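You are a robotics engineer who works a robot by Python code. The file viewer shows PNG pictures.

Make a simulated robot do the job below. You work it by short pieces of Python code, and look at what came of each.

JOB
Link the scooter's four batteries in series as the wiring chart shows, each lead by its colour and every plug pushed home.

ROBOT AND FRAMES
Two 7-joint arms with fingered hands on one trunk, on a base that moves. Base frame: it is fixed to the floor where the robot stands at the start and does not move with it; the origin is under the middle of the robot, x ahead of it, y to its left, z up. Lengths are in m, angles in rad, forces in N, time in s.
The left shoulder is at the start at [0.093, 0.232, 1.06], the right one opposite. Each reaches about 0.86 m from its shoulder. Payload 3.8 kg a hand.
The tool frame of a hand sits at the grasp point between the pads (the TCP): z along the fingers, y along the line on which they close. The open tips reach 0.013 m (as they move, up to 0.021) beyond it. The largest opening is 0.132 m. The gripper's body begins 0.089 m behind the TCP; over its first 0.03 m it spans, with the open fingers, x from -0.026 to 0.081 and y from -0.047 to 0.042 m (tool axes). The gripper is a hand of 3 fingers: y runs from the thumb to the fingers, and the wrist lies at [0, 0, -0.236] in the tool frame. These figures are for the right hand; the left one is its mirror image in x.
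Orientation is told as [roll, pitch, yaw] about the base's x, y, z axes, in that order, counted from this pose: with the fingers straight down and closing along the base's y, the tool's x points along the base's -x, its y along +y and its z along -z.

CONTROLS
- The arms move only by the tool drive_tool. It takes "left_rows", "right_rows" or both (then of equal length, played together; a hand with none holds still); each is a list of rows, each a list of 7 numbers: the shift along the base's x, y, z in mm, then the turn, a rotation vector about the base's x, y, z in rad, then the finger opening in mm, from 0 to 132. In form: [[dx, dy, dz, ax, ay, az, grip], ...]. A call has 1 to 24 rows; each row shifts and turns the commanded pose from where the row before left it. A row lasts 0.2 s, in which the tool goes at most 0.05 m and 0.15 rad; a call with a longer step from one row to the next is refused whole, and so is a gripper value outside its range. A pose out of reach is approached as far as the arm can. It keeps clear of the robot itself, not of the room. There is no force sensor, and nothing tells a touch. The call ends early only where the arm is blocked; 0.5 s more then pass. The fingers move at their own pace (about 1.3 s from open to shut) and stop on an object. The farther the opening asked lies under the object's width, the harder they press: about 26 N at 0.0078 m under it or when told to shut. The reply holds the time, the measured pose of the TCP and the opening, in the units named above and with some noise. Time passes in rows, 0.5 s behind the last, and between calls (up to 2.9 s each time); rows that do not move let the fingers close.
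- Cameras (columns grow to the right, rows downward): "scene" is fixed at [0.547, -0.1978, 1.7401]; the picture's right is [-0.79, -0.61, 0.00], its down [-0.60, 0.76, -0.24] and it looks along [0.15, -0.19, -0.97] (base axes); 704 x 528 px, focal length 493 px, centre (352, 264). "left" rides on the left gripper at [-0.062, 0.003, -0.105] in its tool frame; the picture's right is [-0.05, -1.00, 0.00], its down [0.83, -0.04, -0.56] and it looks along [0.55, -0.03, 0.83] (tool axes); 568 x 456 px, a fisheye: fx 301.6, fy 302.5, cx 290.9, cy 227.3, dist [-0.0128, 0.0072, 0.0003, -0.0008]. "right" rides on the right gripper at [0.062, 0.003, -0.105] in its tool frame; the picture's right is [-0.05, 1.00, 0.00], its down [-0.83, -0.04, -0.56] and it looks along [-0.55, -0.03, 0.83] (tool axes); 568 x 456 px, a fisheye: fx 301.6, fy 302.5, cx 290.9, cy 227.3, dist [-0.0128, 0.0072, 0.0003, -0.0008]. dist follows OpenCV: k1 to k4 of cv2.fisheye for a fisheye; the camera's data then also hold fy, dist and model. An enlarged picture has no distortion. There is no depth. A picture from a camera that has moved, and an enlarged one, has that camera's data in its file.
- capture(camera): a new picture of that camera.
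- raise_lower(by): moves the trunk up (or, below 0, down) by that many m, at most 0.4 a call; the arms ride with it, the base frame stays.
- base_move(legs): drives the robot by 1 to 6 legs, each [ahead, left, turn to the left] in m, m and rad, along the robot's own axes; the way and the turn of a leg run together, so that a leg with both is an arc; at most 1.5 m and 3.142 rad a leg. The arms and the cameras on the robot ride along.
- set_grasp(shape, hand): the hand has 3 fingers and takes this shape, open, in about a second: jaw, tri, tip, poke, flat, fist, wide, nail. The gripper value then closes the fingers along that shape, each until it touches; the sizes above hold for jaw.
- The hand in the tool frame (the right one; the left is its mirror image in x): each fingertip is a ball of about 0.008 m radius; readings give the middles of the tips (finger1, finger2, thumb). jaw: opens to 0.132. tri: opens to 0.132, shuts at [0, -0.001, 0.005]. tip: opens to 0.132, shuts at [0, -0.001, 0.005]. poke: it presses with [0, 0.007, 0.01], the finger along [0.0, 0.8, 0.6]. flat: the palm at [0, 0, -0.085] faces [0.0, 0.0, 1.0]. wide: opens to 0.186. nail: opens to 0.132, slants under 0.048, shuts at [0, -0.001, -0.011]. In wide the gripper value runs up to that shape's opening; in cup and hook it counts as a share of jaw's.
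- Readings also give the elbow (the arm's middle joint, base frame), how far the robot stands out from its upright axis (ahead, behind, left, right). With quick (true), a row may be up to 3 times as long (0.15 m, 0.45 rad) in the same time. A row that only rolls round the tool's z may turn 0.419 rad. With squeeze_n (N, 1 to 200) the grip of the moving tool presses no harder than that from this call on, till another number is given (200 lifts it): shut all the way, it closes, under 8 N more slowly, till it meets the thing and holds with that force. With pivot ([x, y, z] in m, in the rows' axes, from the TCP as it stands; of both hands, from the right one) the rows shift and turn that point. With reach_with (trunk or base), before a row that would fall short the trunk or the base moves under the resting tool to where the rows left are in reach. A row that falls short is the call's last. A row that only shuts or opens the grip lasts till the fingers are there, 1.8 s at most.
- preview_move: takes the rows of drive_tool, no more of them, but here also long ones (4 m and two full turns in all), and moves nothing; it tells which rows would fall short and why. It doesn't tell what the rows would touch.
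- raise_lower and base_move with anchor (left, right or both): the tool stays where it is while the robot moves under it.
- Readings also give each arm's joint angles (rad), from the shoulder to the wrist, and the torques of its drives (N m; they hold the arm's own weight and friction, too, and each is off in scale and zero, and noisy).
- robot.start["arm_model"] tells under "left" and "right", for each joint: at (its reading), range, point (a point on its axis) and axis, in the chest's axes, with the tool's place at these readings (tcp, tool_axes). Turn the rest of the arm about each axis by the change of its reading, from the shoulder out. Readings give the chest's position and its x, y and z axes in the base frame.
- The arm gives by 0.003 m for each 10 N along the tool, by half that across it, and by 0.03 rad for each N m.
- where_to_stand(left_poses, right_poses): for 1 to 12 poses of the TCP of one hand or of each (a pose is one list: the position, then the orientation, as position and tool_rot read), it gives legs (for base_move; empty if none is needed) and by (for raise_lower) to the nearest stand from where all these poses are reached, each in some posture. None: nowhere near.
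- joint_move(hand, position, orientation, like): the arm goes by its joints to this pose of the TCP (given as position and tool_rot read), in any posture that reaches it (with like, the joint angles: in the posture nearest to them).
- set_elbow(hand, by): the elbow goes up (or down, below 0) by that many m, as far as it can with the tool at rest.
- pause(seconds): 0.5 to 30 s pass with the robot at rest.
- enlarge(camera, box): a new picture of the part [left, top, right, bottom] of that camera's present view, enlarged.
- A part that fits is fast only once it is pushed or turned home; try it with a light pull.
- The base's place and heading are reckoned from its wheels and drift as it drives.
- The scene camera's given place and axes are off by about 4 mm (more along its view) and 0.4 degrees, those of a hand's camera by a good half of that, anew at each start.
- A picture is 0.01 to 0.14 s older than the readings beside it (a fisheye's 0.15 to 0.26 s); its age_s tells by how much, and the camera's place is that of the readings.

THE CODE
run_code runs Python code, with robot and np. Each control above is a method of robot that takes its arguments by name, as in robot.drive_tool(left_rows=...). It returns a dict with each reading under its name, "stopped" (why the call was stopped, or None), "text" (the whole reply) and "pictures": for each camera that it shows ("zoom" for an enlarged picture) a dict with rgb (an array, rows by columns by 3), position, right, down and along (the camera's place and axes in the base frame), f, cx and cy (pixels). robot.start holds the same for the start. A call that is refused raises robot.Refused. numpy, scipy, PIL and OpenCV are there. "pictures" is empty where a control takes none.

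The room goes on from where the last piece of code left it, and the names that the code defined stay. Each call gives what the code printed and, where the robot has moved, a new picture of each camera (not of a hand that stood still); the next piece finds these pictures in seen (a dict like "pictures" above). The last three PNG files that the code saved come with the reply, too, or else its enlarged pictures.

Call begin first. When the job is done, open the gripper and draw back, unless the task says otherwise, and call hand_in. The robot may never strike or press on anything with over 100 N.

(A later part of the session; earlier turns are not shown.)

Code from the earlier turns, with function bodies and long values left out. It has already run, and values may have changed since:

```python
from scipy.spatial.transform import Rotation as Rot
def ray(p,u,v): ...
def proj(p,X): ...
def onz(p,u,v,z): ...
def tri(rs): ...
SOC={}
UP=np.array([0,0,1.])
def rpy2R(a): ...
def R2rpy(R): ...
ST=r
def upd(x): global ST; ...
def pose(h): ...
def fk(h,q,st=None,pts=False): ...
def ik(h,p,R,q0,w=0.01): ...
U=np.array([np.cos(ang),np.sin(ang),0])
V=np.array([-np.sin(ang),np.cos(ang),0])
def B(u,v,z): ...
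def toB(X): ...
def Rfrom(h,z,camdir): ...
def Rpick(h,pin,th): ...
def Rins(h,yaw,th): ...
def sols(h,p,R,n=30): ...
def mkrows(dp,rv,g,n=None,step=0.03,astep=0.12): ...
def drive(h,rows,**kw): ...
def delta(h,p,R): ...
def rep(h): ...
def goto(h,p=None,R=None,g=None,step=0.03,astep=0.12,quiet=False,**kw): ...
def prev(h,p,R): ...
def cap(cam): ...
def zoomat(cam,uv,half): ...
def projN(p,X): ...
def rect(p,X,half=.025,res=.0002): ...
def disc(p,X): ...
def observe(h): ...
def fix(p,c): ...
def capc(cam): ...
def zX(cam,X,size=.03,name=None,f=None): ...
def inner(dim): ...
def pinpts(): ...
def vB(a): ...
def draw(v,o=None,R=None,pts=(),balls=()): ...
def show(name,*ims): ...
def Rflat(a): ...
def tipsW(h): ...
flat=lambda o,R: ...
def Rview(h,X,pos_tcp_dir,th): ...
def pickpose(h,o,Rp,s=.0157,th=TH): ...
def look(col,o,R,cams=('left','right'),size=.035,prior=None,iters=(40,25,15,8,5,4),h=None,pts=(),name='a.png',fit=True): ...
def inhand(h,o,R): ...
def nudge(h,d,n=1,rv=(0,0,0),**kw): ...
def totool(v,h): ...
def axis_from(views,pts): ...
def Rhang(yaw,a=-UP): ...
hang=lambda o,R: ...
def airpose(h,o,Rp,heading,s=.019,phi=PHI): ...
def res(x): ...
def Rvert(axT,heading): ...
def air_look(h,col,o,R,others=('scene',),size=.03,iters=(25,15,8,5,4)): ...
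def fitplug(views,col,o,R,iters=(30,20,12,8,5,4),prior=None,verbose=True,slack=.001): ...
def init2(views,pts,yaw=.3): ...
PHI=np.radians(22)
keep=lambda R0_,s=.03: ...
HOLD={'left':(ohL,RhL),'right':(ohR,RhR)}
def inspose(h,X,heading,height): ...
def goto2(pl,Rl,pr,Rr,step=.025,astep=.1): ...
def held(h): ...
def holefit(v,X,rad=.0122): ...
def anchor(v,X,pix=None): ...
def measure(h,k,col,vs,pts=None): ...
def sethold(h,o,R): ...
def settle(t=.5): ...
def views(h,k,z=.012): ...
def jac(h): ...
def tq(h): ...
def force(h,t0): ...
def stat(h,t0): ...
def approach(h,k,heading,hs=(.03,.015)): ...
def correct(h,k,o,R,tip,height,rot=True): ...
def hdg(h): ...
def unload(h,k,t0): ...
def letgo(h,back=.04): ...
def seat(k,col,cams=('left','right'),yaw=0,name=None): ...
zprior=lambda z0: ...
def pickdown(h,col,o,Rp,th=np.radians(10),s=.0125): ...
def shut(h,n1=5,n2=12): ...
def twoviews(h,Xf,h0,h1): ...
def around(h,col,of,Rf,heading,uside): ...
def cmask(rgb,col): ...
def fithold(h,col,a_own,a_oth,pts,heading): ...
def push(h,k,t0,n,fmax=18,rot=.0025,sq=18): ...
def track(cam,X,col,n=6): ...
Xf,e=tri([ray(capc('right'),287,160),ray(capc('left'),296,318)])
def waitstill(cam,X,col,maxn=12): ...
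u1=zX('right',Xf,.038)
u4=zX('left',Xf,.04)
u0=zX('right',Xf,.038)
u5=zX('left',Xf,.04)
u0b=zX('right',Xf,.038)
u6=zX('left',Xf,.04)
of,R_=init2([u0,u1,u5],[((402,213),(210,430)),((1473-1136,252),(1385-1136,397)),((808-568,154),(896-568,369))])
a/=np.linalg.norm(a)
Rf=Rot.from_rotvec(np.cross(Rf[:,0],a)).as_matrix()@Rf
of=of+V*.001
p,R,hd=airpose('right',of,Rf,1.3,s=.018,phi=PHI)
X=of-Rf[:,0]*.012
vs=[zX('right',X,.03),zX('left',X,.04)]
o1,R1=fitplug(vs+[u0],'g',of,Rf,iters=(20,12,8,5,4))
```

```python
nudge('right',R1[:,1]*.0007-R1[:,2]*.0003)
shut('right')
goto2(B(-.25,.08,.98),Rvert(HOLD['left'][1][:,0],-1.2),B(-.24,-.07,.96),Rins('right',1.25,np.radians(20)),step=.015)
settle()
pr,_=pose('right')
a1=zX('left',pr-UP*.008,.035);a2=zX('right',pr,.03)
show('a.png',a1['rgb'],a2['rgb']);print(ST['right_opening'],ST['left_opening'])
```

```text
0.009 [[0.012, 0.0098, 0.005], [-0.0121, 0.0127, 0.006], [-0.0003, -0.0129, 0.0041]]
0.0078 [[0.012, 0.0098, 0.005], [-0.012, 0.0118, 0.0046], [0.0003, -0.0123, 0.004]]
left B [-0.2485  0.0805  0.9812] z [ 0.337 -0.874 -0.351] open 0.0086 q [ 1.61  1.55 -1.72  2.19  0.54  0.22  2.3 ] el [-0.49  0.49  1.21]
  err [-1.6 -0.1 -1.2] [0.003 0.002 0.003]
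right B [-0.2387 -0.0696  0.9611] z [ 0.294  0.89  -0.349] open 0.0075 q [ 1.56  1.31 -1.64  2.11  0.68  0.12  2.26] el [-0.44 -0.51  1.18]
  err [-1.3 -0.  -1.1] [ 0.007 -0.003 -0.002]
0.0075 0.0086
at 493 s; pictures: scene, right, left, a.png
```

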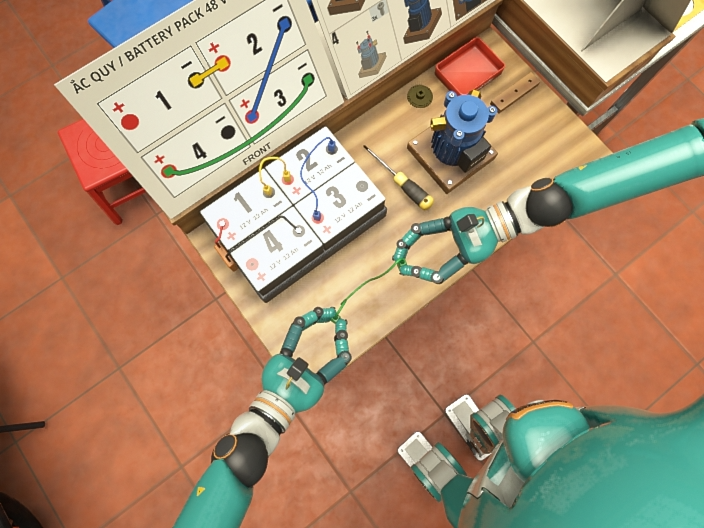

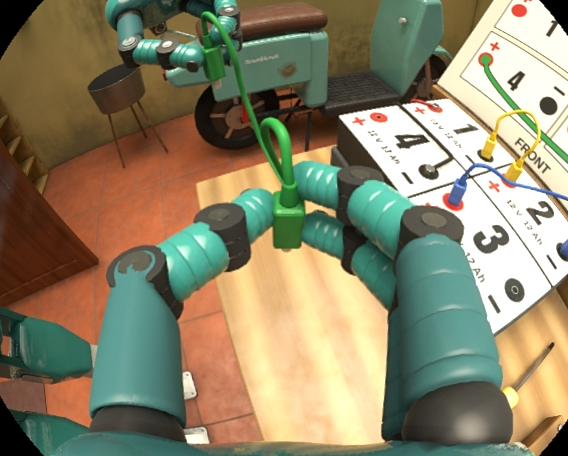

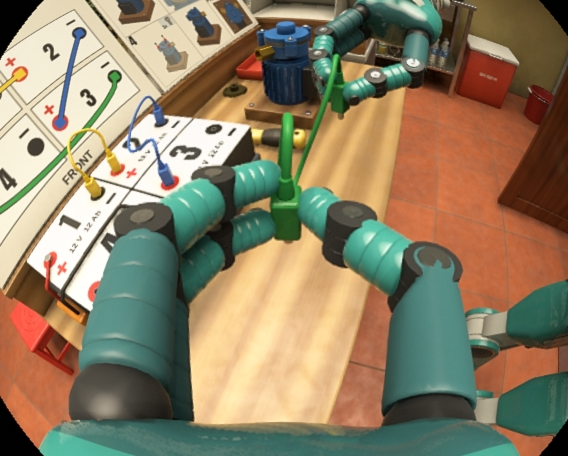

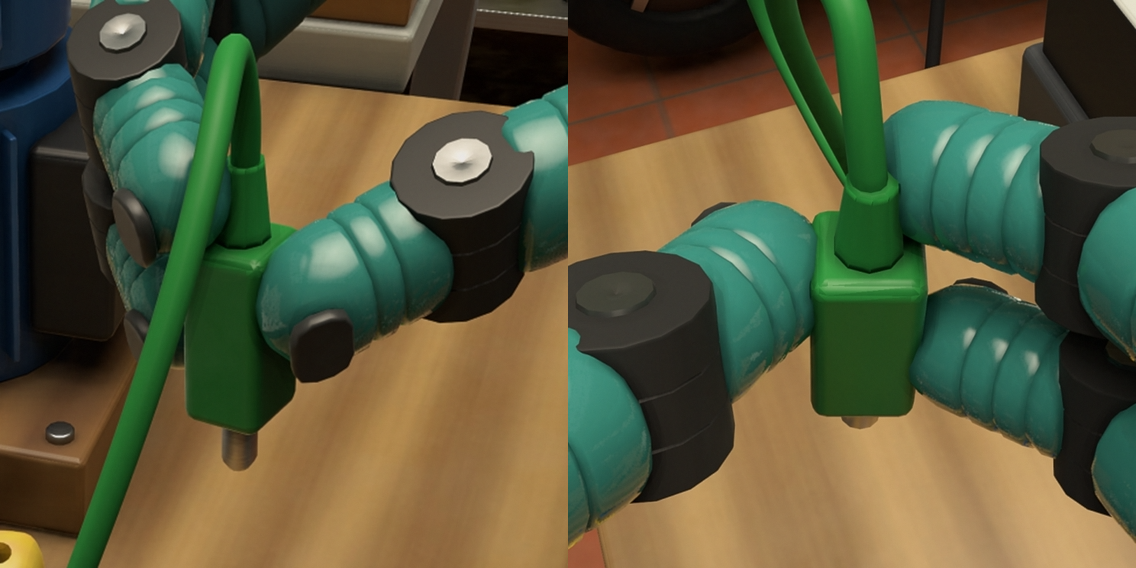

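```python
fithold('right','g',a2,a1,[((247,161),(239,465)),((873-568,189),(860-568,421))],1.25)
def both(lu,lv,lh,lhd,ru,rv_,rh,rhd,step=.02):
    pl,Rl=inspose('left',B(lu,lv,.8392),lhd,lh);pr,Rr=inspose('right',B(ru,rv_,.8392),rhd,rh);goto2(pl,Rl,pr,Rr,step=step)
both(-.18,.125,.11,-1.1,-.18,-.13,.11,.9)
both(-.085,.125,.09,-1.1,-.08,-.13,.09,.7)
both(-.085,.115,.04,-1.1,-.075,-.13,.035,.7,step=.012)
settle()
approach('right','3-',.7,hs=(.025,.016))
vs=views('right','3-');o,R,tip=measure('right','3-','g',vs)
```

```text
init [0.0005, 0.0005] [0.0004, 0.0004] 0.0447 [-0.083  0.024 -0.996]
fit n [33 33] med 0.28 front [-0.2385 -0.0668  0.9388] axis [-0.11  -0.006 -0.994] y [-0.95   0.294  0.103] off [[-1.0, -0.4]]
tips in plug frame mm (x to pin) [[-32.3, -5.6, 4.9], [-10.5, -11.3, -3.3], [-19.8, 13.8, 0.5]] G [-23.1   2.   -6.8] axis in tool [-0.946 -0.103  0.308]
left B [-0.1866  0.1326  0.9726] z [ 0.423 -0.835 -0.351] open 0.0086 q [ 1.64  1.53 -1.79  1.98  0.51  0.34  2.38] el [-0.49  0.49  1.21]
  err [ 0.6 -2.3 -0.9] [0.004 0.    0.002]
right B [-0.1833 -0.1335  0.9719] z [ 0.59   0.747 -0.307] open 0.0075 q [ 1.01  1.33 -0.98  2.14  0.6  -0.19  2.2 ] el [-0.49 -0.55  1.1 ]
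  err [ 0.2  1.5 -0.6] [-0.003 -0.002 -0.002]
left B [-0.0903  0.1284  0.9509] z [ 0.432 -0.829 -0.356] open 0.0086 q [ 1.67  1.27 -1.83  1.56  0.47  0.49  2.5 ] el [-0.42  0.44  1.19]
  err [0.4 2.1 0.8] [-0.003  0.006 -0.007]
right B [-0.0824 -0.1303  0.9518] z [ 0.726  0.616 -0.306] open 0.0075 q [ 1.03  1.06 -0.89  1.86  0.53 -0.36  2.2 ] el [-0.45 -0.5   1.05]
  err [-1.6 -0.5 -0.5] [-0.     0.002 -0.003]
left B [-0.0902  0.1212  0.9036] z [ 0.422 -0.834 -0.355] open 0.0086 q [ 1.55  1.19 -1.78  1.48  0.5   0.51  2.41] el [-0.41  0.43  1.16]
  err [-0.4 -0.5 -1.9] [-0.    -0.001  0.002]
right B [-0.0803 -0.1316  0.8969] z [ 0.726  0.616 -0.306] open 0.0075 q [ 0.93  0.97 -0.88  1.76  0.46 -0.28  2.15] el [-0.46 -0.49  1.01]
  err [ 1.5  0.  -0.6] [-0.     0.002 -0.003]
right B [-0.0541 -0.1304  0.8849] z [ 0.732  0.605 -0.313] open 0.0075 q [ 1.    0.93 -0.94  1.64  0.5  -0.23  2.12] el [-0.44 -0.47  1.01]
  err mm [-0.4 -0.1  1.3] rad [ 0.005 -0.004  0.008]
right B [-0.0559 -0.1307  0.878 ] z [ 0.725  0.618 -0.304] open 0.0075 q [ 0.99  0.92 -0.95  1.62  0.49 -0.2   2.11] el [-0.45 -0.47  1.01]
  err mm [ 1.4 -0.3 -0.8] rad [-0.002  0.003 -0.005]
hole seen off by [-0.4  0.2] n 95
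hole seen off by [ 1.4 -3.5] n 120
hole seen off by [ 0.1 -0.1] n 47
fit n [42 33 13] med 0.31 front [-0.0513 -0.1282  0.8554] axis [-0.004  0.005 -1.   ] y [-0.689  0.725  0.006] off [[-0.3, -0.1], [0.2, -0.0]]
tip-hole mm [-0.7  1.1  7.4] front-hole [-0.7  1.1 16.2] axis [-0.004  0.005 -1.   ]
tips in plug frame mm (x to pin) [[-32.8, -5.9, 3.4], [-11.0, -11.7, -4.8], [-20.2, 13.5, -1.0]] G [-23.5   1.6  -8.3] axis in tool [-0.946 -0.109  0.305]
at 501 s; pictures: scene, right, left, b.png, a.png
```

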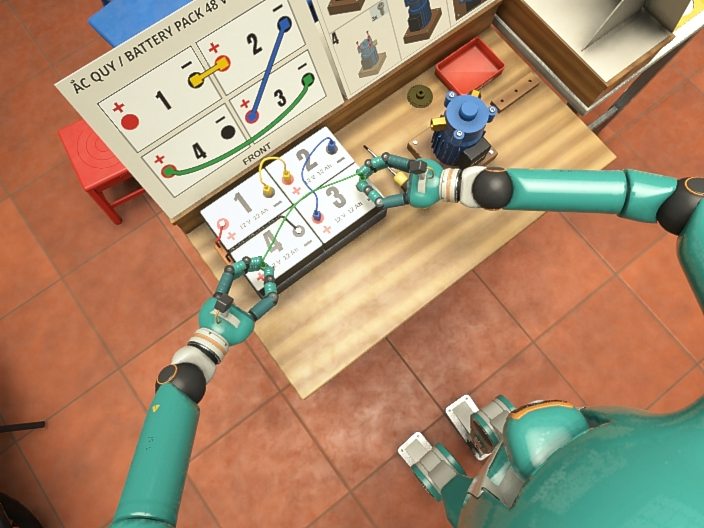

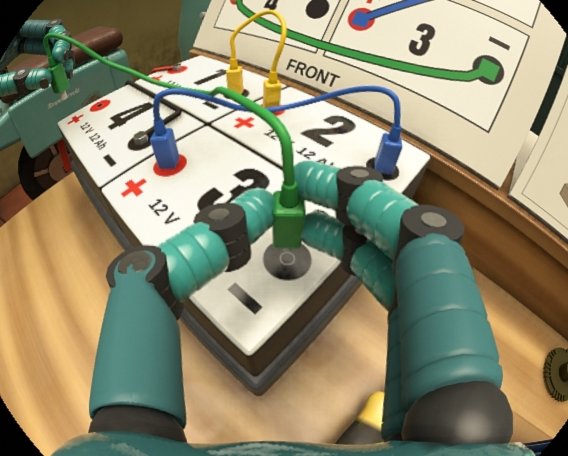

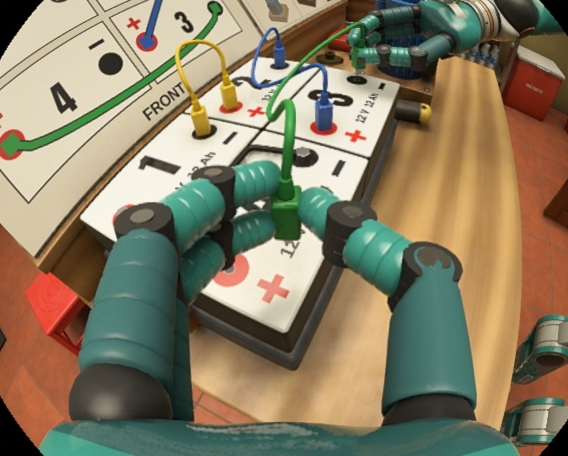

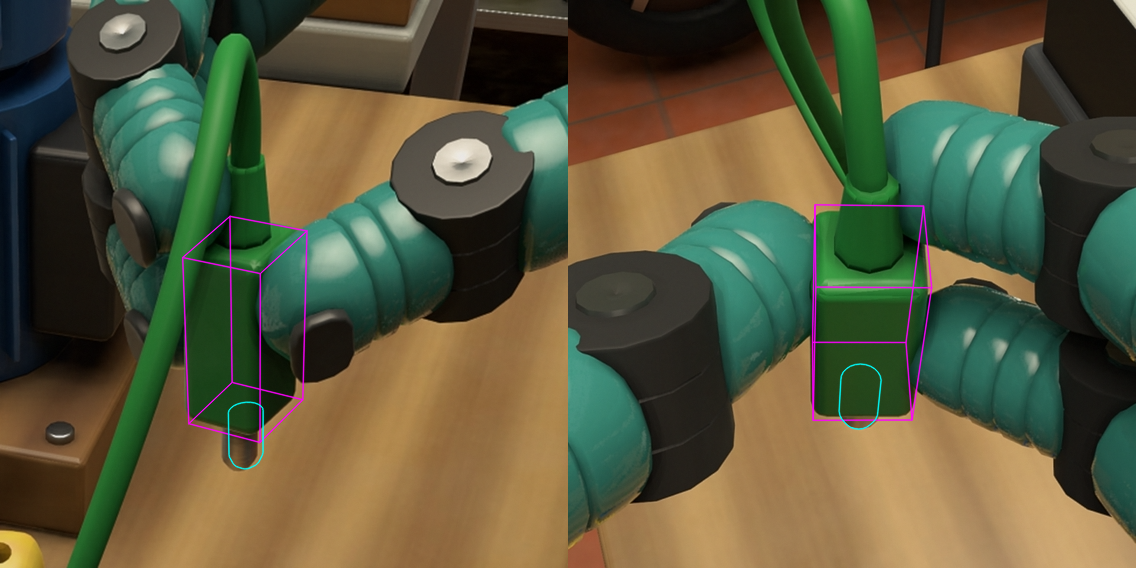

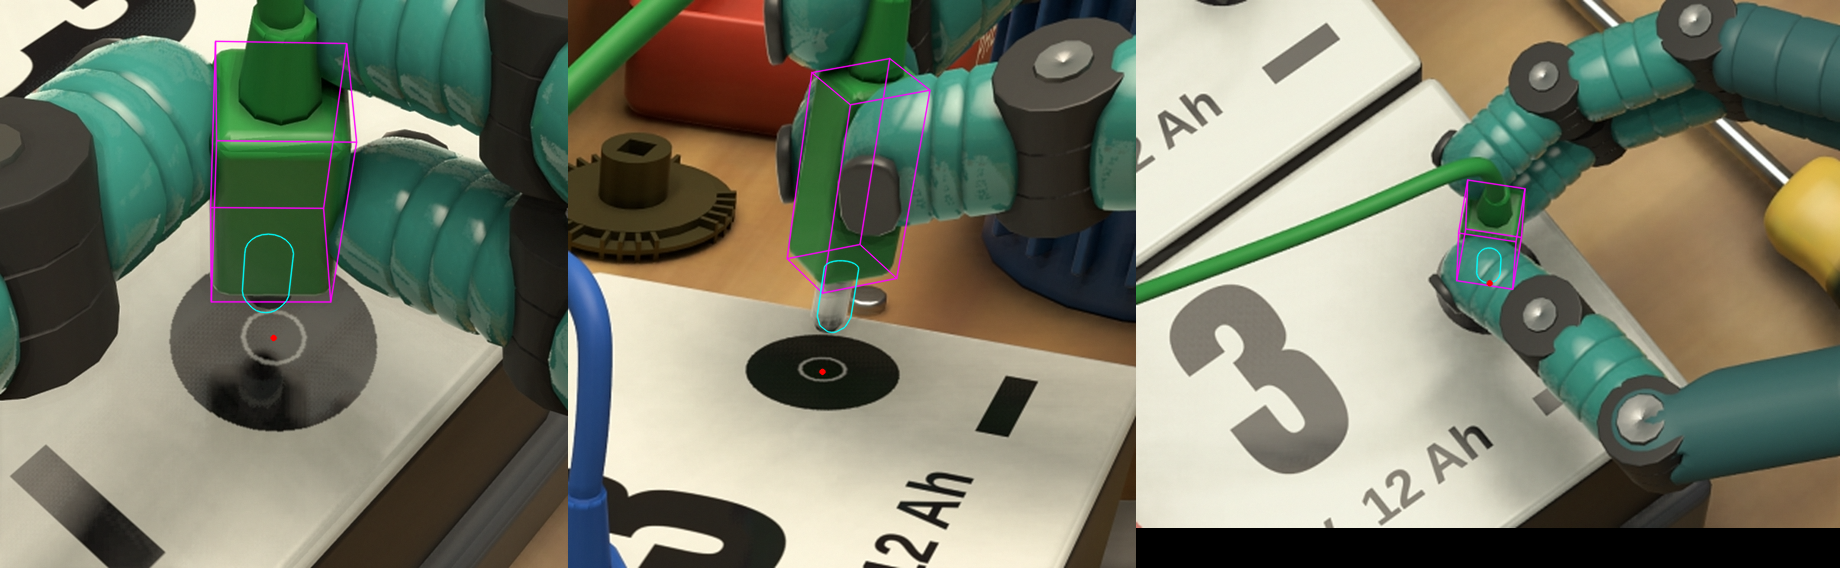

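```python
correct('right','3-',o,R,tip,.002)
vs=views('right','3-');o,R,tip=measure('right','3-','g',vs);t0=tq('right')
if np.linalg.norm((tip-SOC['3-'])[:2])<.002 and tip[2]>SOC['3-'][2]:
    sethold('right',o,R);e=(SOC['3-']-tip)*[1,1,0]
    nudge('right',e*.8-UP*.0005,1);settle();t0=tq('right')
    nudge('right',-UP*.0045,3);stat('right',t0)
    vs=views('right','3-');o,R,tip=measure('right','3-','g',vs)
```

```text
hole seen off by [-0.   0.9] n 86
hole seen off by [ 1.4 -3.5] n 109
hole seen off by [ 0.1 -0.1] n 57
fit n [40 34 13] med 0.5 front [-0.0502 -0.1291  0.8496] axis [-0.006  0.014 -1.   ] y [-0.684  0.729  0.014] off [[-0.2, -0.0], [0.2, 0.0]]
tip-hole mm [0.3 0.4 1.7] front-hole [ 0.4  0.3 10.5] axis [-0.006  0.014 -1.   ]
tips in plug frame mm (x to pin) [[-33.7, -4.9, 4.1], [-12.0, -10.9, -4.1], [-21.0, 14.3, -0.4]] G [-24.4   2.5  -7.7] axis in tool [-0.944 -0.117  0.309]
[-0.0552 -0.1318  0.8687] [-0.004  0.013 -1.   ] F [ 0.7  0.7 -3. ] 0.0073 None
hole seen off by [-1.8 -0.1] n 81
hole seen off by [ 1.1 -3.1] n 110
hole seen off by [ 0.  -0.1] n 54
fit n [37 32 12] med 0.28 front [-0.0513 -0.1293  0.847 ] axis [-0.022  0.034 -0.999] y [-0.668  0.743  0.04 ] off [[-0.3, -0.1], [0.1, -0.0]]
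tip-hole mm [-0.9  0.4 -0.9] front-hole [-0.7  0.1  7.9] axis [-0.022  0.034 -0.999]
tips in plug frame mm (x to pin) [[-32.2, -5.1, 4.4], [-10.6, -11.9, -3.8], [-18.9, 13.6, -0.6]] G [-22.7   1.7  -7.6] axis in tool [-0.94  -0.144  0.308]
at 504 s; pictures: scene, right, a.png
```

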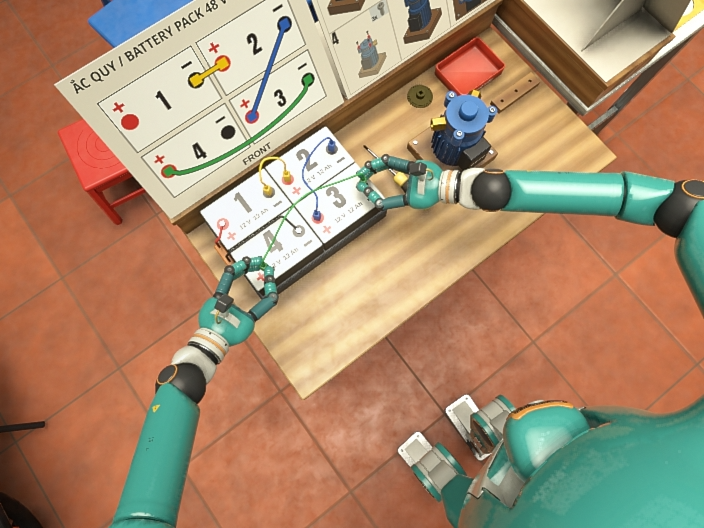

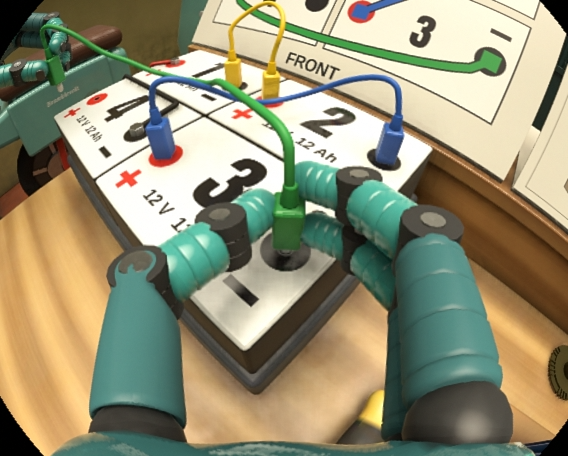

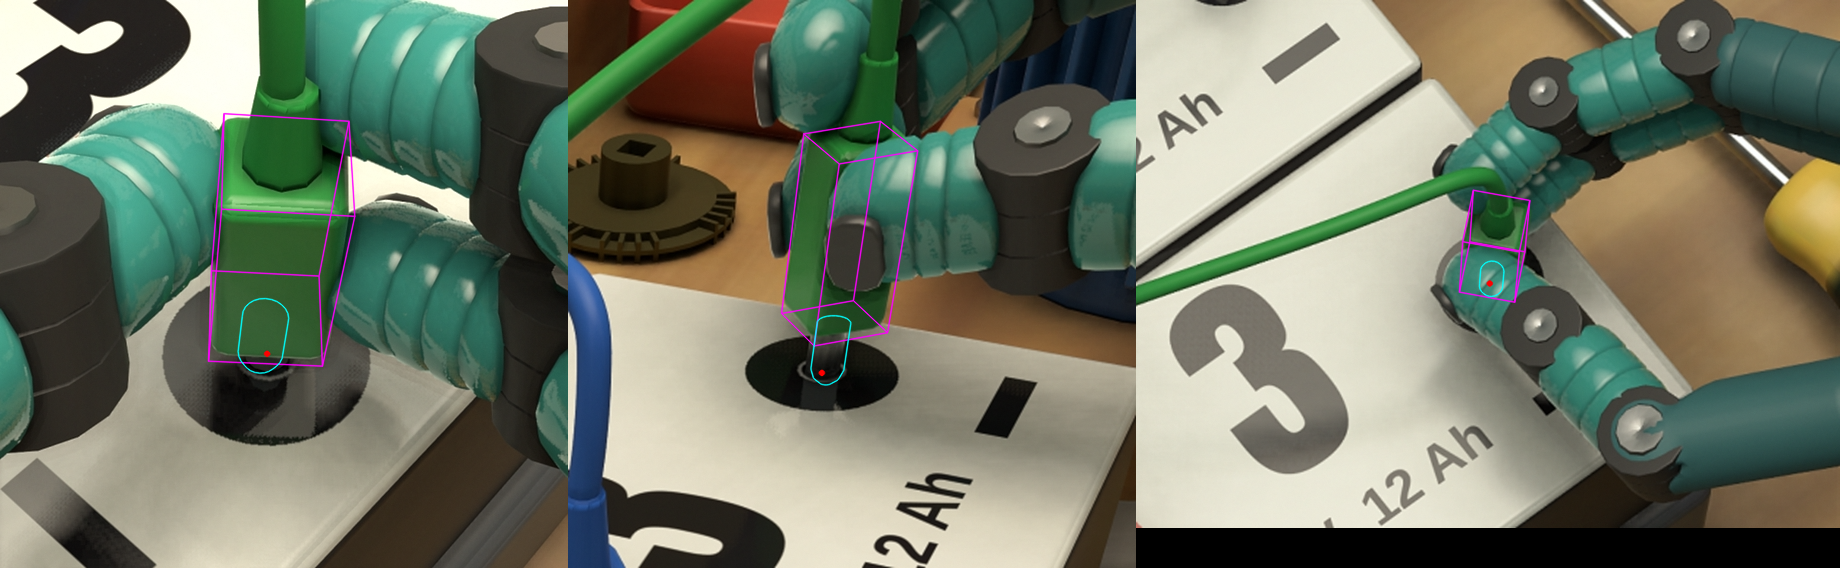

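```python
sethold('right',o,R);nudge('right',U*.0002+V*.0002)
push('right','3-',t0,5,rot=.002)
vs=views('right','3-');o,R,tip=measure('right','3-','g',vs)
```

```text
[-0.0555 -0.1311  0.8671] [-0.021  0.03  -0.999] F [ 0.6  0.9 -6. ] 0.0073 None
[-0.0535 -0.1306  0.8663] [-0.02   0.029 -0.999] F [ 1.7  0.8 -7.4] 0.0071 None
[-0.0547 -0.1311  0.8664] [-0.017  0.03  -0.999] F [ 3.   2.2 -9.1] 0.0071 None
[-0.0547 -0.1314  0.8659] [-0.017  0.032 -0.999] F [  3.7   1.8 -10.6] 0.0071 None
[-0.0553 -0.13    0.8643] [-0.015  0.032 -0.999] F [  3.4   2.5 -11.8] 0.0071 None
hole seen off by [-0.9  0.9] n 59
hole seen off by [ 0.2 -1.5] n 95
hole seen off by [-0. -0.] n 36
fit n [34 32 11] med 0.7 front [-0.051  -0.1294  0.8432] axis [-0.051  0.024 -0.998] y [-0.649  0.759  0.052] off [[-0.1, -0.0], [0.0, -0.0]]
tip-hole mm [-0.9  0.1 -4.8] front-hole [-0.5 -0.1  4. ] axis [-0.051  0.024 -0.998]
tips in plug frame mm (x to pin) [[-31.8, -2.8, 4.5], [-9.8, -10.2, -3.4], [-17.6, 14.4, -1.2]] G [-21.8   3.6  -7.3] axis in tool [-0.947 -0.162  0.276]
at 507 s; pictures: scene, right, a.png
```

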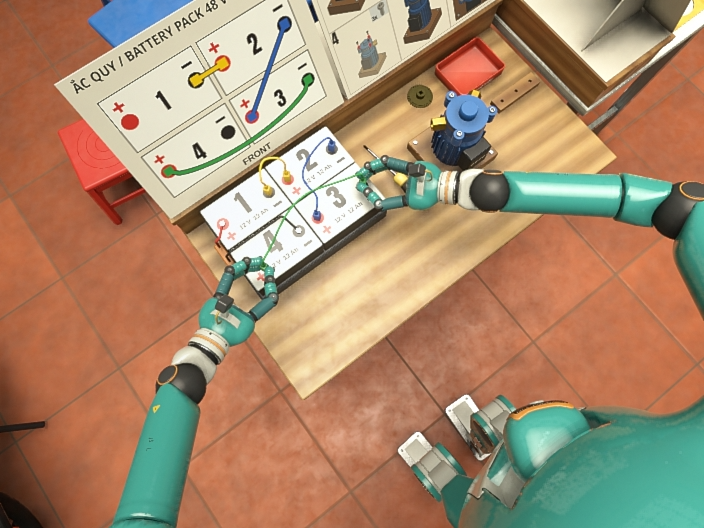

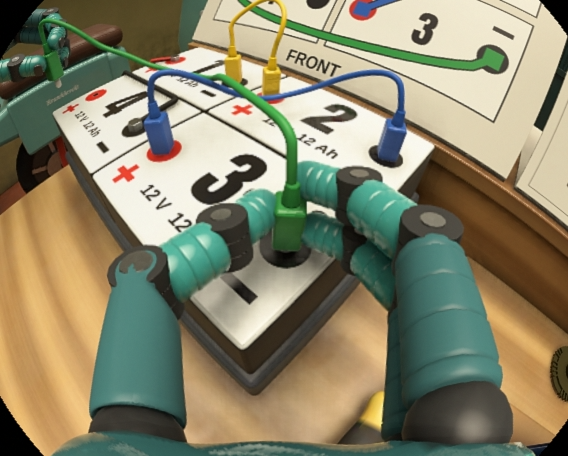

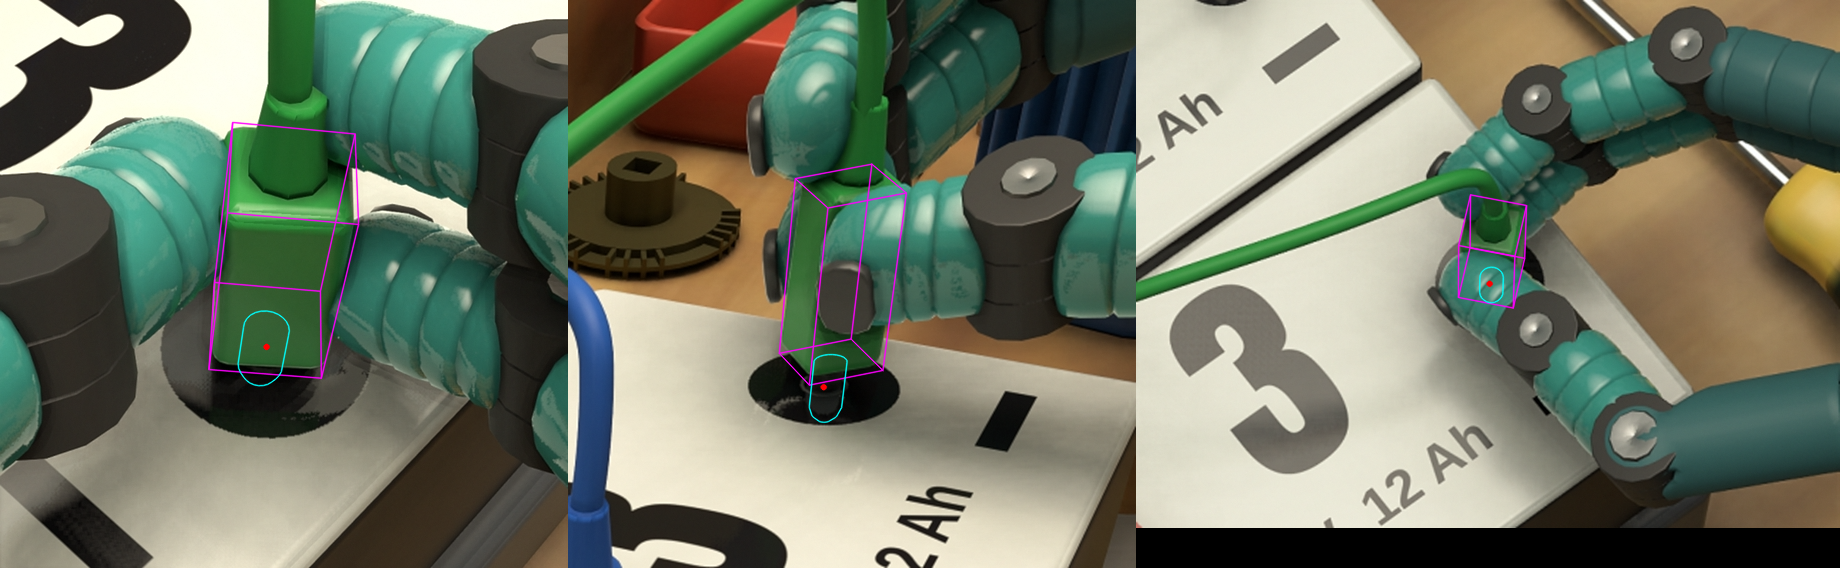

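```python
nudge('right',-U*.0006+V*.0004)
push('right','3-',t0,9,fmax=20,rot=.001,sq=20)
vs=views('right','3-');o,R,tip=measure('right','3-','g',vs)
```

```text
[-0.0546 -0.1315  0.8608] [-0.025  0.026 -0.999] F [ 3.1  2.4 -9.8] 0.0074 None
[-0.0543 -0.1311  0.8605] [-0.022  0.028 -0.999] F [  2.4   1.8 -12.6] 0.0074 None
[-0.0543 -0.1309  0.8603] [-0.019  0.03  -0.999] F [  5.5   3.7 -15.5] 0.0074 None
[-0.0548 -0.1303  0.8598] [-0.019  0.029 -0.999] F [  3.9   4.8 -18. ] 0.0074 None
[-0.0549 -0.1302  0.8597] [-0.016  0.031 -0.999] F [  6.1   5.8 -19.8] 0.0074 None
[-0.0548 -0.1301  0.8595] [-0.012  0.032 -0.999] F [  6.7   6.7 -23.1] 0.0074 None
hole seen off by [-0.9 -0.7] n 52
hole seen off by [ 0.2 -2.9] n 52
hole seen off by [-0.  -0.1] n 43
fit n [33 14  5] med 0.41 front [-0.0504 -0.1284  0.8374] axis [-0.027  0.045 -0.999] y [-0.676  0.735  0.052] off [[0.1, 0.1], [-0.0, -0.0]]
tip-hole mm [ -0.1   1.4 -10.6] front-hole [ 0.2  1.  -1.8] axis [-0.027  0.045 -0.999]
tips in plug frame mm (x to pin) [[-32.7, -3.7, 4.6], [-11.0, -10.8, -4.1], [-18.7, 13.7, -1.0]] G [-23.1   3.   -7.3] axis in tool [-0.938 -0.163  0.306]
at 509 s; pictures: scene, right, a.png
```

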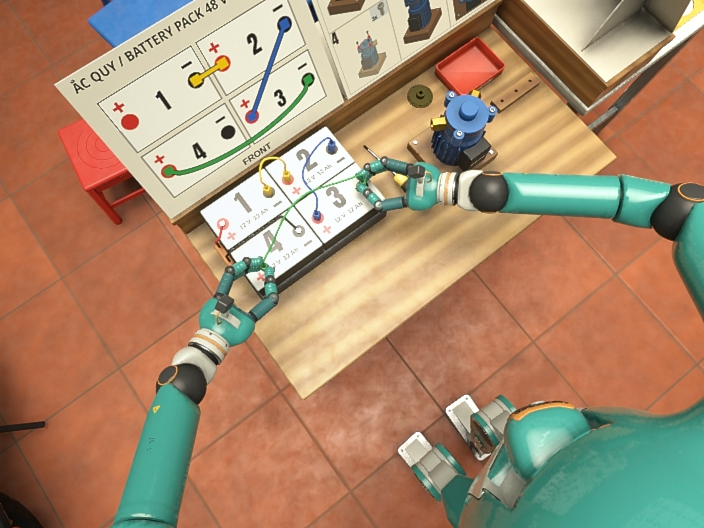

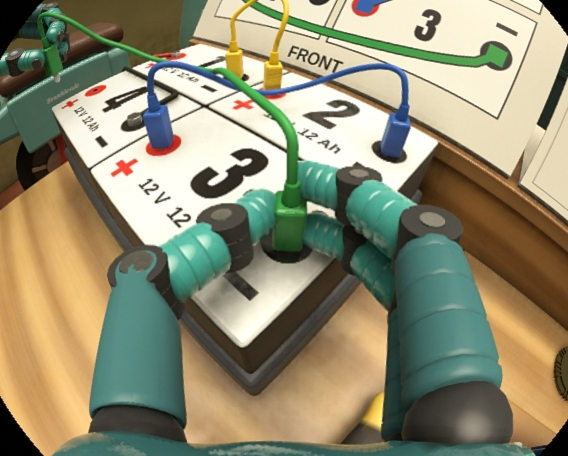

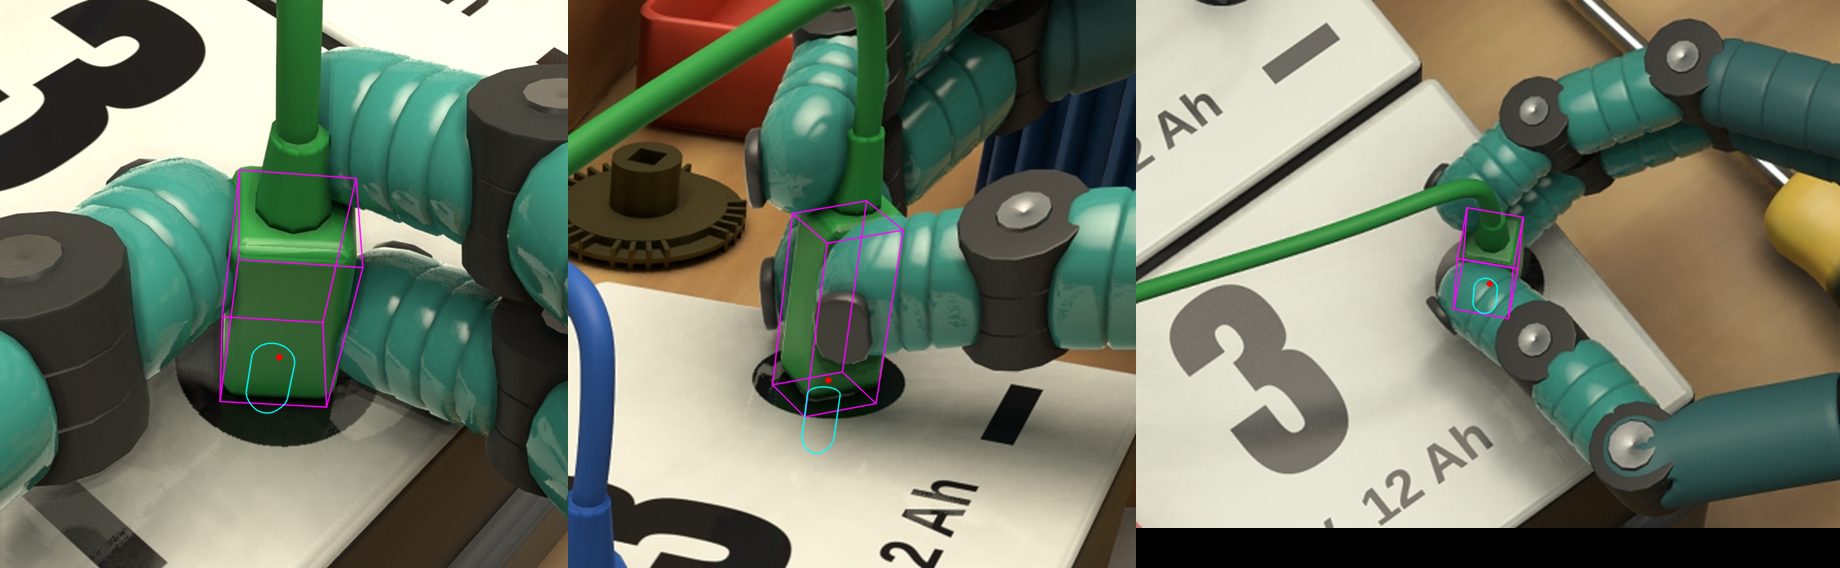

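```python
unload('right','3-',t0);letgo('right',.05)
goto('right',B(-.17,-.15,.90),Rins('right',.9,.25),step=.02)
goto('right',B(-.15,.02,.885),Rins('right',1.0,.2),g=44,step=.025)
approach('left','4+',-.7,hs=(.03,.016))
vs=views('left','4+');o,R,tip=measure('left','4+','g',vs)
```

```text
[-0.055  -0.1303  0.8597] [-0.009  0.035 -0.999] F [  1.7   2.7 -15.8] 0.0074 None
[-0.0553 -0.1303  0.86  ] [-0.013  0.034 -0.999] F [ -1.5   1.5 -10.1] 0.0071 None
[-0.0551 -0.1308  0.8623] [-0.022  0.03  -0.999] F [-2.7 -1.4 -2.4] 0.007 None
[-0.0553 -0.1309  0.8624] [-0.022  0.028 -0.999] F [-5.1 -3.8 -0.5] 0.007 None
[-0.0553 -0.1311  0.8626] [-0.023  0.03  -0.999] F [-5.2 -4.1  0.7] 0.0069 None
[-0.0551 -0.131   0.8613] [-0.025  0.027 -0.999] F [-5.4 -4.7  3.1] 0.0069 None
[-0.0549 -0.131   0.8614] [-0.024  0.029 -0.999] F [-0.  -1.1  3. ] 0.0068 None
right B [-0.055  -0.1315  0.8618] z [ 0.725  0.616 -0.308] open 0.032 q [ 0.97  0.9  -0.96  1.58  0.5  -0.16  2.08] el [-0.45 -0.47  1.  ]
right B [-0.1691 -0.1512  0.8985] z [ 0.608  0.755 -0.245] open 0.0315 q [ 0.8   1.19 -0.92  1.94  0.54 -0.01  2.15] el [-0.51 -0.54  1.04]
  err mm [-0.6  1.4  1.5] rad [-0.002  0.002  0.007]
right B [-0.1512  0.0219  0.8847] z [ 0.523  0.829 -0.198] open 0.0433 q [ 0.99  0.74 -1.03  1.73  0.4  -0.14  2.15] el [-0.43 -0.42  0.97]
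  err mm [ 0.7 -2.1  0.3] rad [-0.    -0.    -0.008]
left B [-0.0586  0.1352  0.8909] z [ 0.718 -0.6   -0.354] open 0.0086 q [ 1.05  1.14 -1.06  1.67  0.67 -0.11  2.1 ] el [-0.45  0.45  1.06]
  err mm [ 0.5 -1.   0.7] rad [ 0.003 -0.005 -0.006]
left B [-0.0565  0.1339  0.8769] z [ 0.712 -0.603 -0.36 ] open 0.0086 q [ 1.06  1.12 -1.09  1.63  0.67 -0.09  2.09] el [-0.45  0.45  1.06]
  err mm [-1.2  0.7  0.7] rad [-0.006 -0.002  0.004]
hole seen off by [-0.3 -0.6] n 90
hole seen off by [1.4 1.5] n 113
hole seen off by [-0.1  0.1] n 33
fit n [36 41 13] med 0.34 front [-0.0499  0.1305  0.8539] axis [-0.015  0.009 -1.   ] y [ 0.703  0.711 -0.004] off [[0.2, -0.1], [-0.0, 0.1]]
tip-hole mm [ 0.7 -0.7  5.9] front-hole [ 0.9 -0.8 14.7] axis [-0.015  0.009 -1.   ]
tips in plug frame mm (x to pin) [[-33.3, 8.9, 0.6], [-11.1, 11.0, -7.7], [-20.6, -13.4, -3.6]] G [-23.9  -2.5 -10.6] axis in tool [ 0.934 -0.1    0.344]
at 522 s; pictures: scene, right, left, a.png
```

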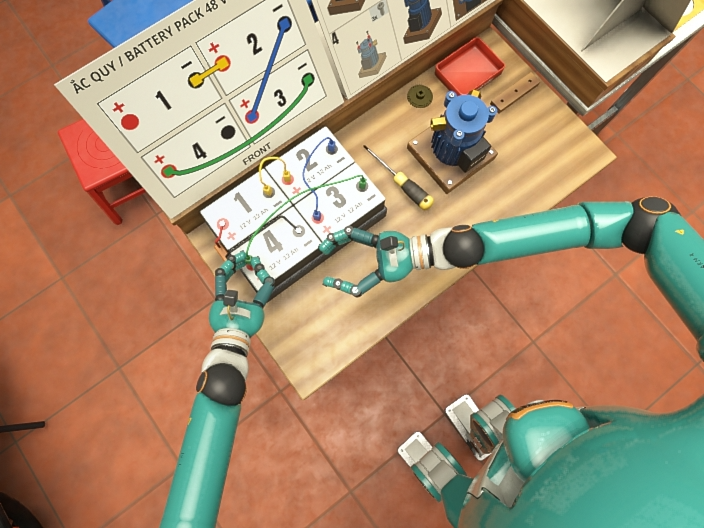

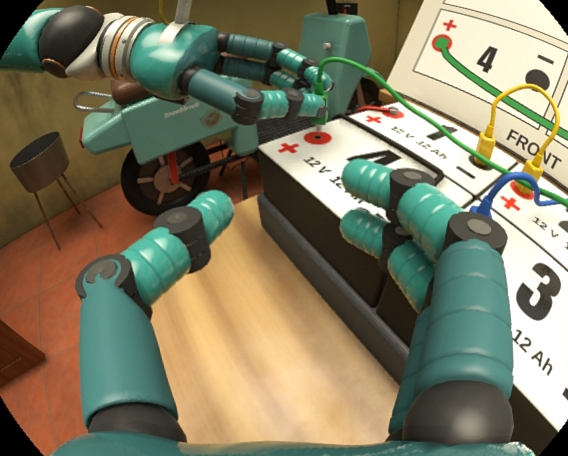

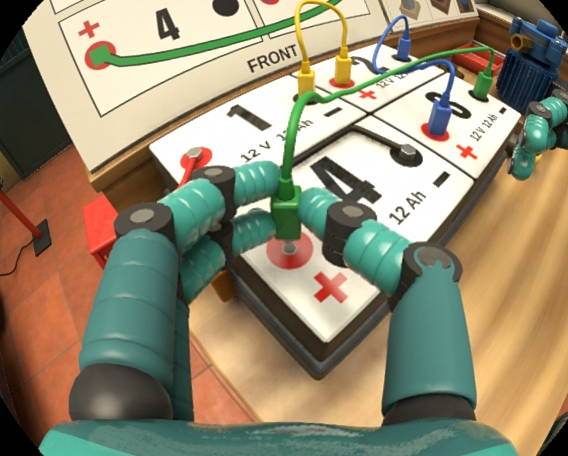

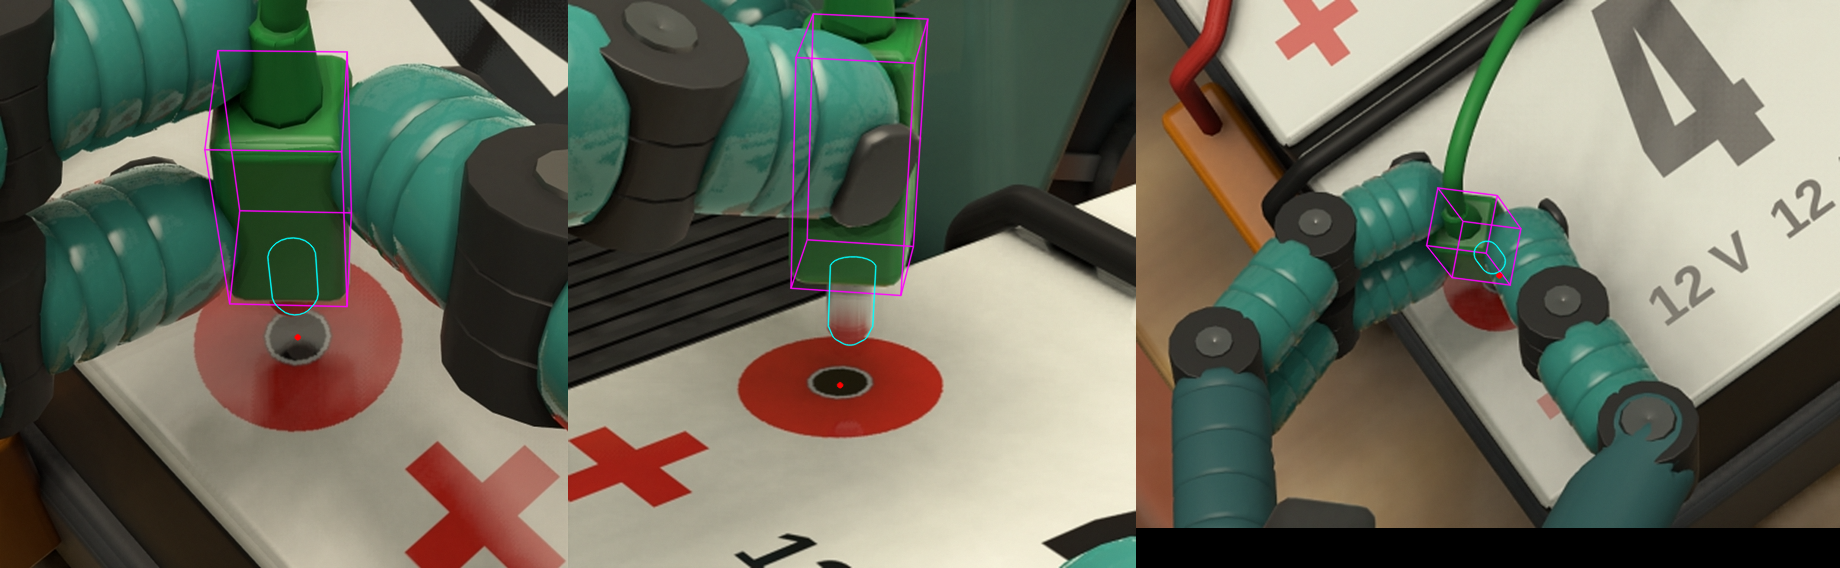

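```python
correct('left','4+',o,R,tip,.002)
vs=views('left','4+');o,R,tip=measure('left','4+','g',vs);t0=tq('left')
if np.linalg.norm((tip-SOC['4+'])[:2])<.002 and tip[2]>SOC['4+'][2]:
    sethold('left',o,R);e=(SOC['4+']-tip)*[1,1,0]
    nudge('left',e*.7-UP*.0005,1);settle();t0=tq('left')
    nudge('left',-UP*.0045,3);stat('left',t0)
    vs=views('left','4+');o,R,tip=measure('left','4+','g',vs)
```

```text
hole seen off by [-1.2 -1. ] n 81
hole seen off by [1.4 1.5] n 111
hole seen off by [-0.2  0. ] n 29
fit n [37 41 13] med 0.6 front [-0.0508  0.1311  0.8508] axis [-0.006  0.003 -1.   ] y [ 0.704  0.71  -0.002] off [[0.1, -0.1], [-0.1, 0.0]]
tip-hole mm [-0.1 -0.2  2.9] front-hole [-0.1 -0.2 11.7] axis [-0.006  0.003 -1.   ]
tips in plug frame mm (x to pin) [[-33.4, 8.2, 0.3], [-11.2, 10.3, -8.0], [-20.7, -14.1, -3.8]] G [-24.   -3.2 -10.8] axis in tool [ 0.935 -0.101  0.341]
[-0.058   0.1343  0.8698] [-0.005  0.003 -1.   ] F [-1.8  0.3 -1.7] 0.0086 None
hole seen off by [-0.1  1.2] n 66
hole seen off by [1.2 1.4] n 101
hole seen off by [-0.2  0. ] n 31
fit n [36 43 13] med 0.65 front [-0.0509  0.131   0.8472] axis [-0.009  0.005 -1.   ] y [ 0.695  0.719 -0.003] off [[0.1, -0.0], [-0.1, 0.1]]
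tip-hole mm [-0.2 -0.2 -0.8] front-hole [-0.2 -0.3  8. ] axis [-0.009  0.005 -1.   ]
tips in plug frame mm (x to pin) [[-33.1, 8.4, 0.6], [-10.8, 10.6, -7.5], [-20.3, -13.9, -3.8]] G [-23.6  -2.8 -10.7] axis in tool [ 0.936 -0.102  0.337]
at 526 s; pictures: scene, left, a.png
```

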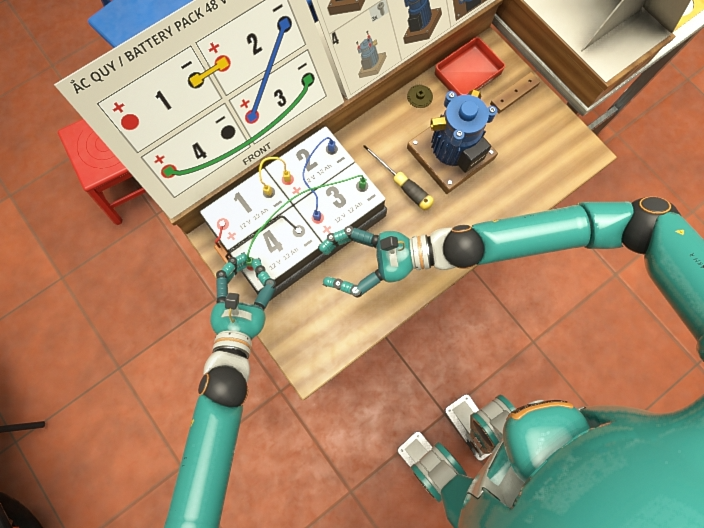

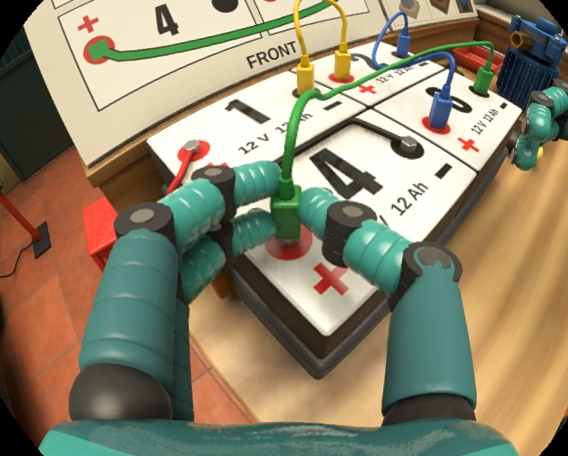

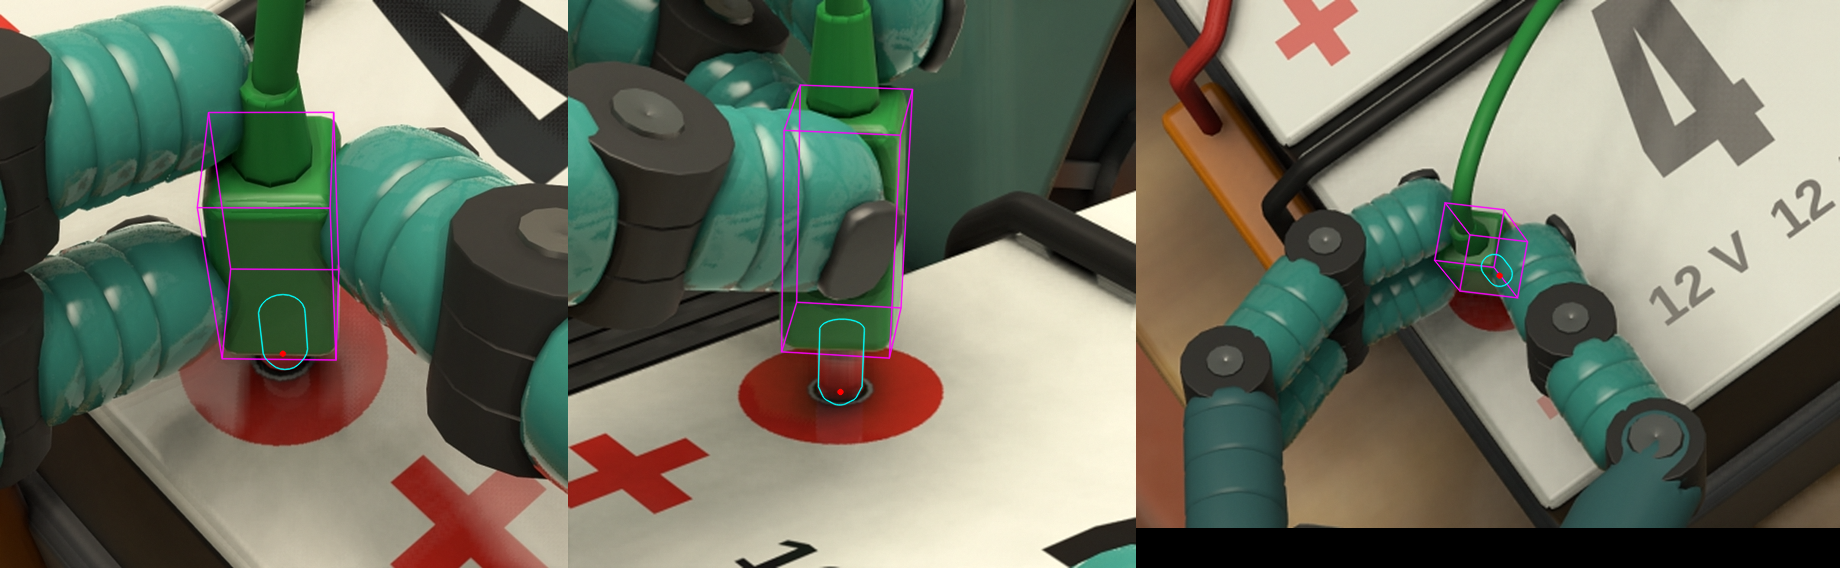

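```python
sethold('left',o,R)
push('left','4+',t0,3,rot=.002,sq=14);push('left','4+',t0,11,fmax=20,rot=.0015,sq=18)
vs=views('left','4+');o,R,tip=measure('left','4+','g',vs)
```

```text
[-0.0577  0.1357  0.8689] [-0.008  0.004 -1.   ] F [-2.5  1.2 -2.6] 0.0089 None
[-0.0583  0.1344  0.8678] [-0.006  0.001 -1.   ] F [-1.4  0.5 -4.6] 0.0082 None
[-0.0577  0.1337  0.8666] [-0.003  0.001 -1.   ] F [-1.5 -0.5 -7. ] 0.0081 None
[-0.0583  0.1336  0.8665] [-0.002  0.    -1.   ] F [-2.9 -0.3 -8.7] 0.0078 None
[-0.0583  0.1337  0.8656] [-0.    -0.001 -1.   ] F [ -3.8  -0.3 -10.5] 0.0078 None
[-0.0587  0.1322  0.8604] [-0.007  0.008 -1.   ] F [-4.4  0.8 -8.5] 0.0078 None
[-0.0587  0.1322  0.8603] [-0.005  0.006 -1.   ] F [ -5.6  -0.5 -10.5] 0.0078 None
[-0.0585  0.1323  0.8601] [-0.003  0.003 -1.   ] F [ -3.2  -0.9 -12.2] 0.0078 None
[-0.0585  0.1322  0.8599] [-0.004  0.006 -1.   ] F [ -5.5  -1.5 -14.5] 0.0078 None
[-0.0578  0.1333  0.8608] [-0.003  0.007 -1.   ] F [ -5.9  -2.2 -17.5] 0.0079 None
[-0.0577  0.133   0.8604] [ 0.002  0.005 -1.   ] F [ -6.2  -2.4 -19.8] 0.0084 None
[-0.0568  0.1329  0.8588] [ 0.002  0.004 -1.   ] F [ -6.7  -0.6 -20.3] 0.0084 None
hole seen off by [ 0.6 -0.6] n 41
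hole seen off by [1.  2.5] n 78
hole seen off by [-0.1  0.1] n 33
fit n [31 41 13] med 0.69 front [-0.0508  0.1313  0.8394] axis [-0.033  0.004 -0.999] y [ 0.708  0.706 -0.021] off [[0.1, -0.1], [0.0, -0.0]]
tip-hole mm [-0.4  0.  -8.6] front-hole [-0.1 -0.   0.2] axis [-0.033  0.004 -0.999]
tips in plug frame mm (x to pin) [[-30.3, 6.7, 2.1], [-7.8, 10.1, -5.7], [-16.9, -13.6, -2.2]] G [-20.3  -3.7  -9. ] axis in tool [ 0.942 -0.125  0.312]
at 532 s; pictures: scene, left, a.png
```

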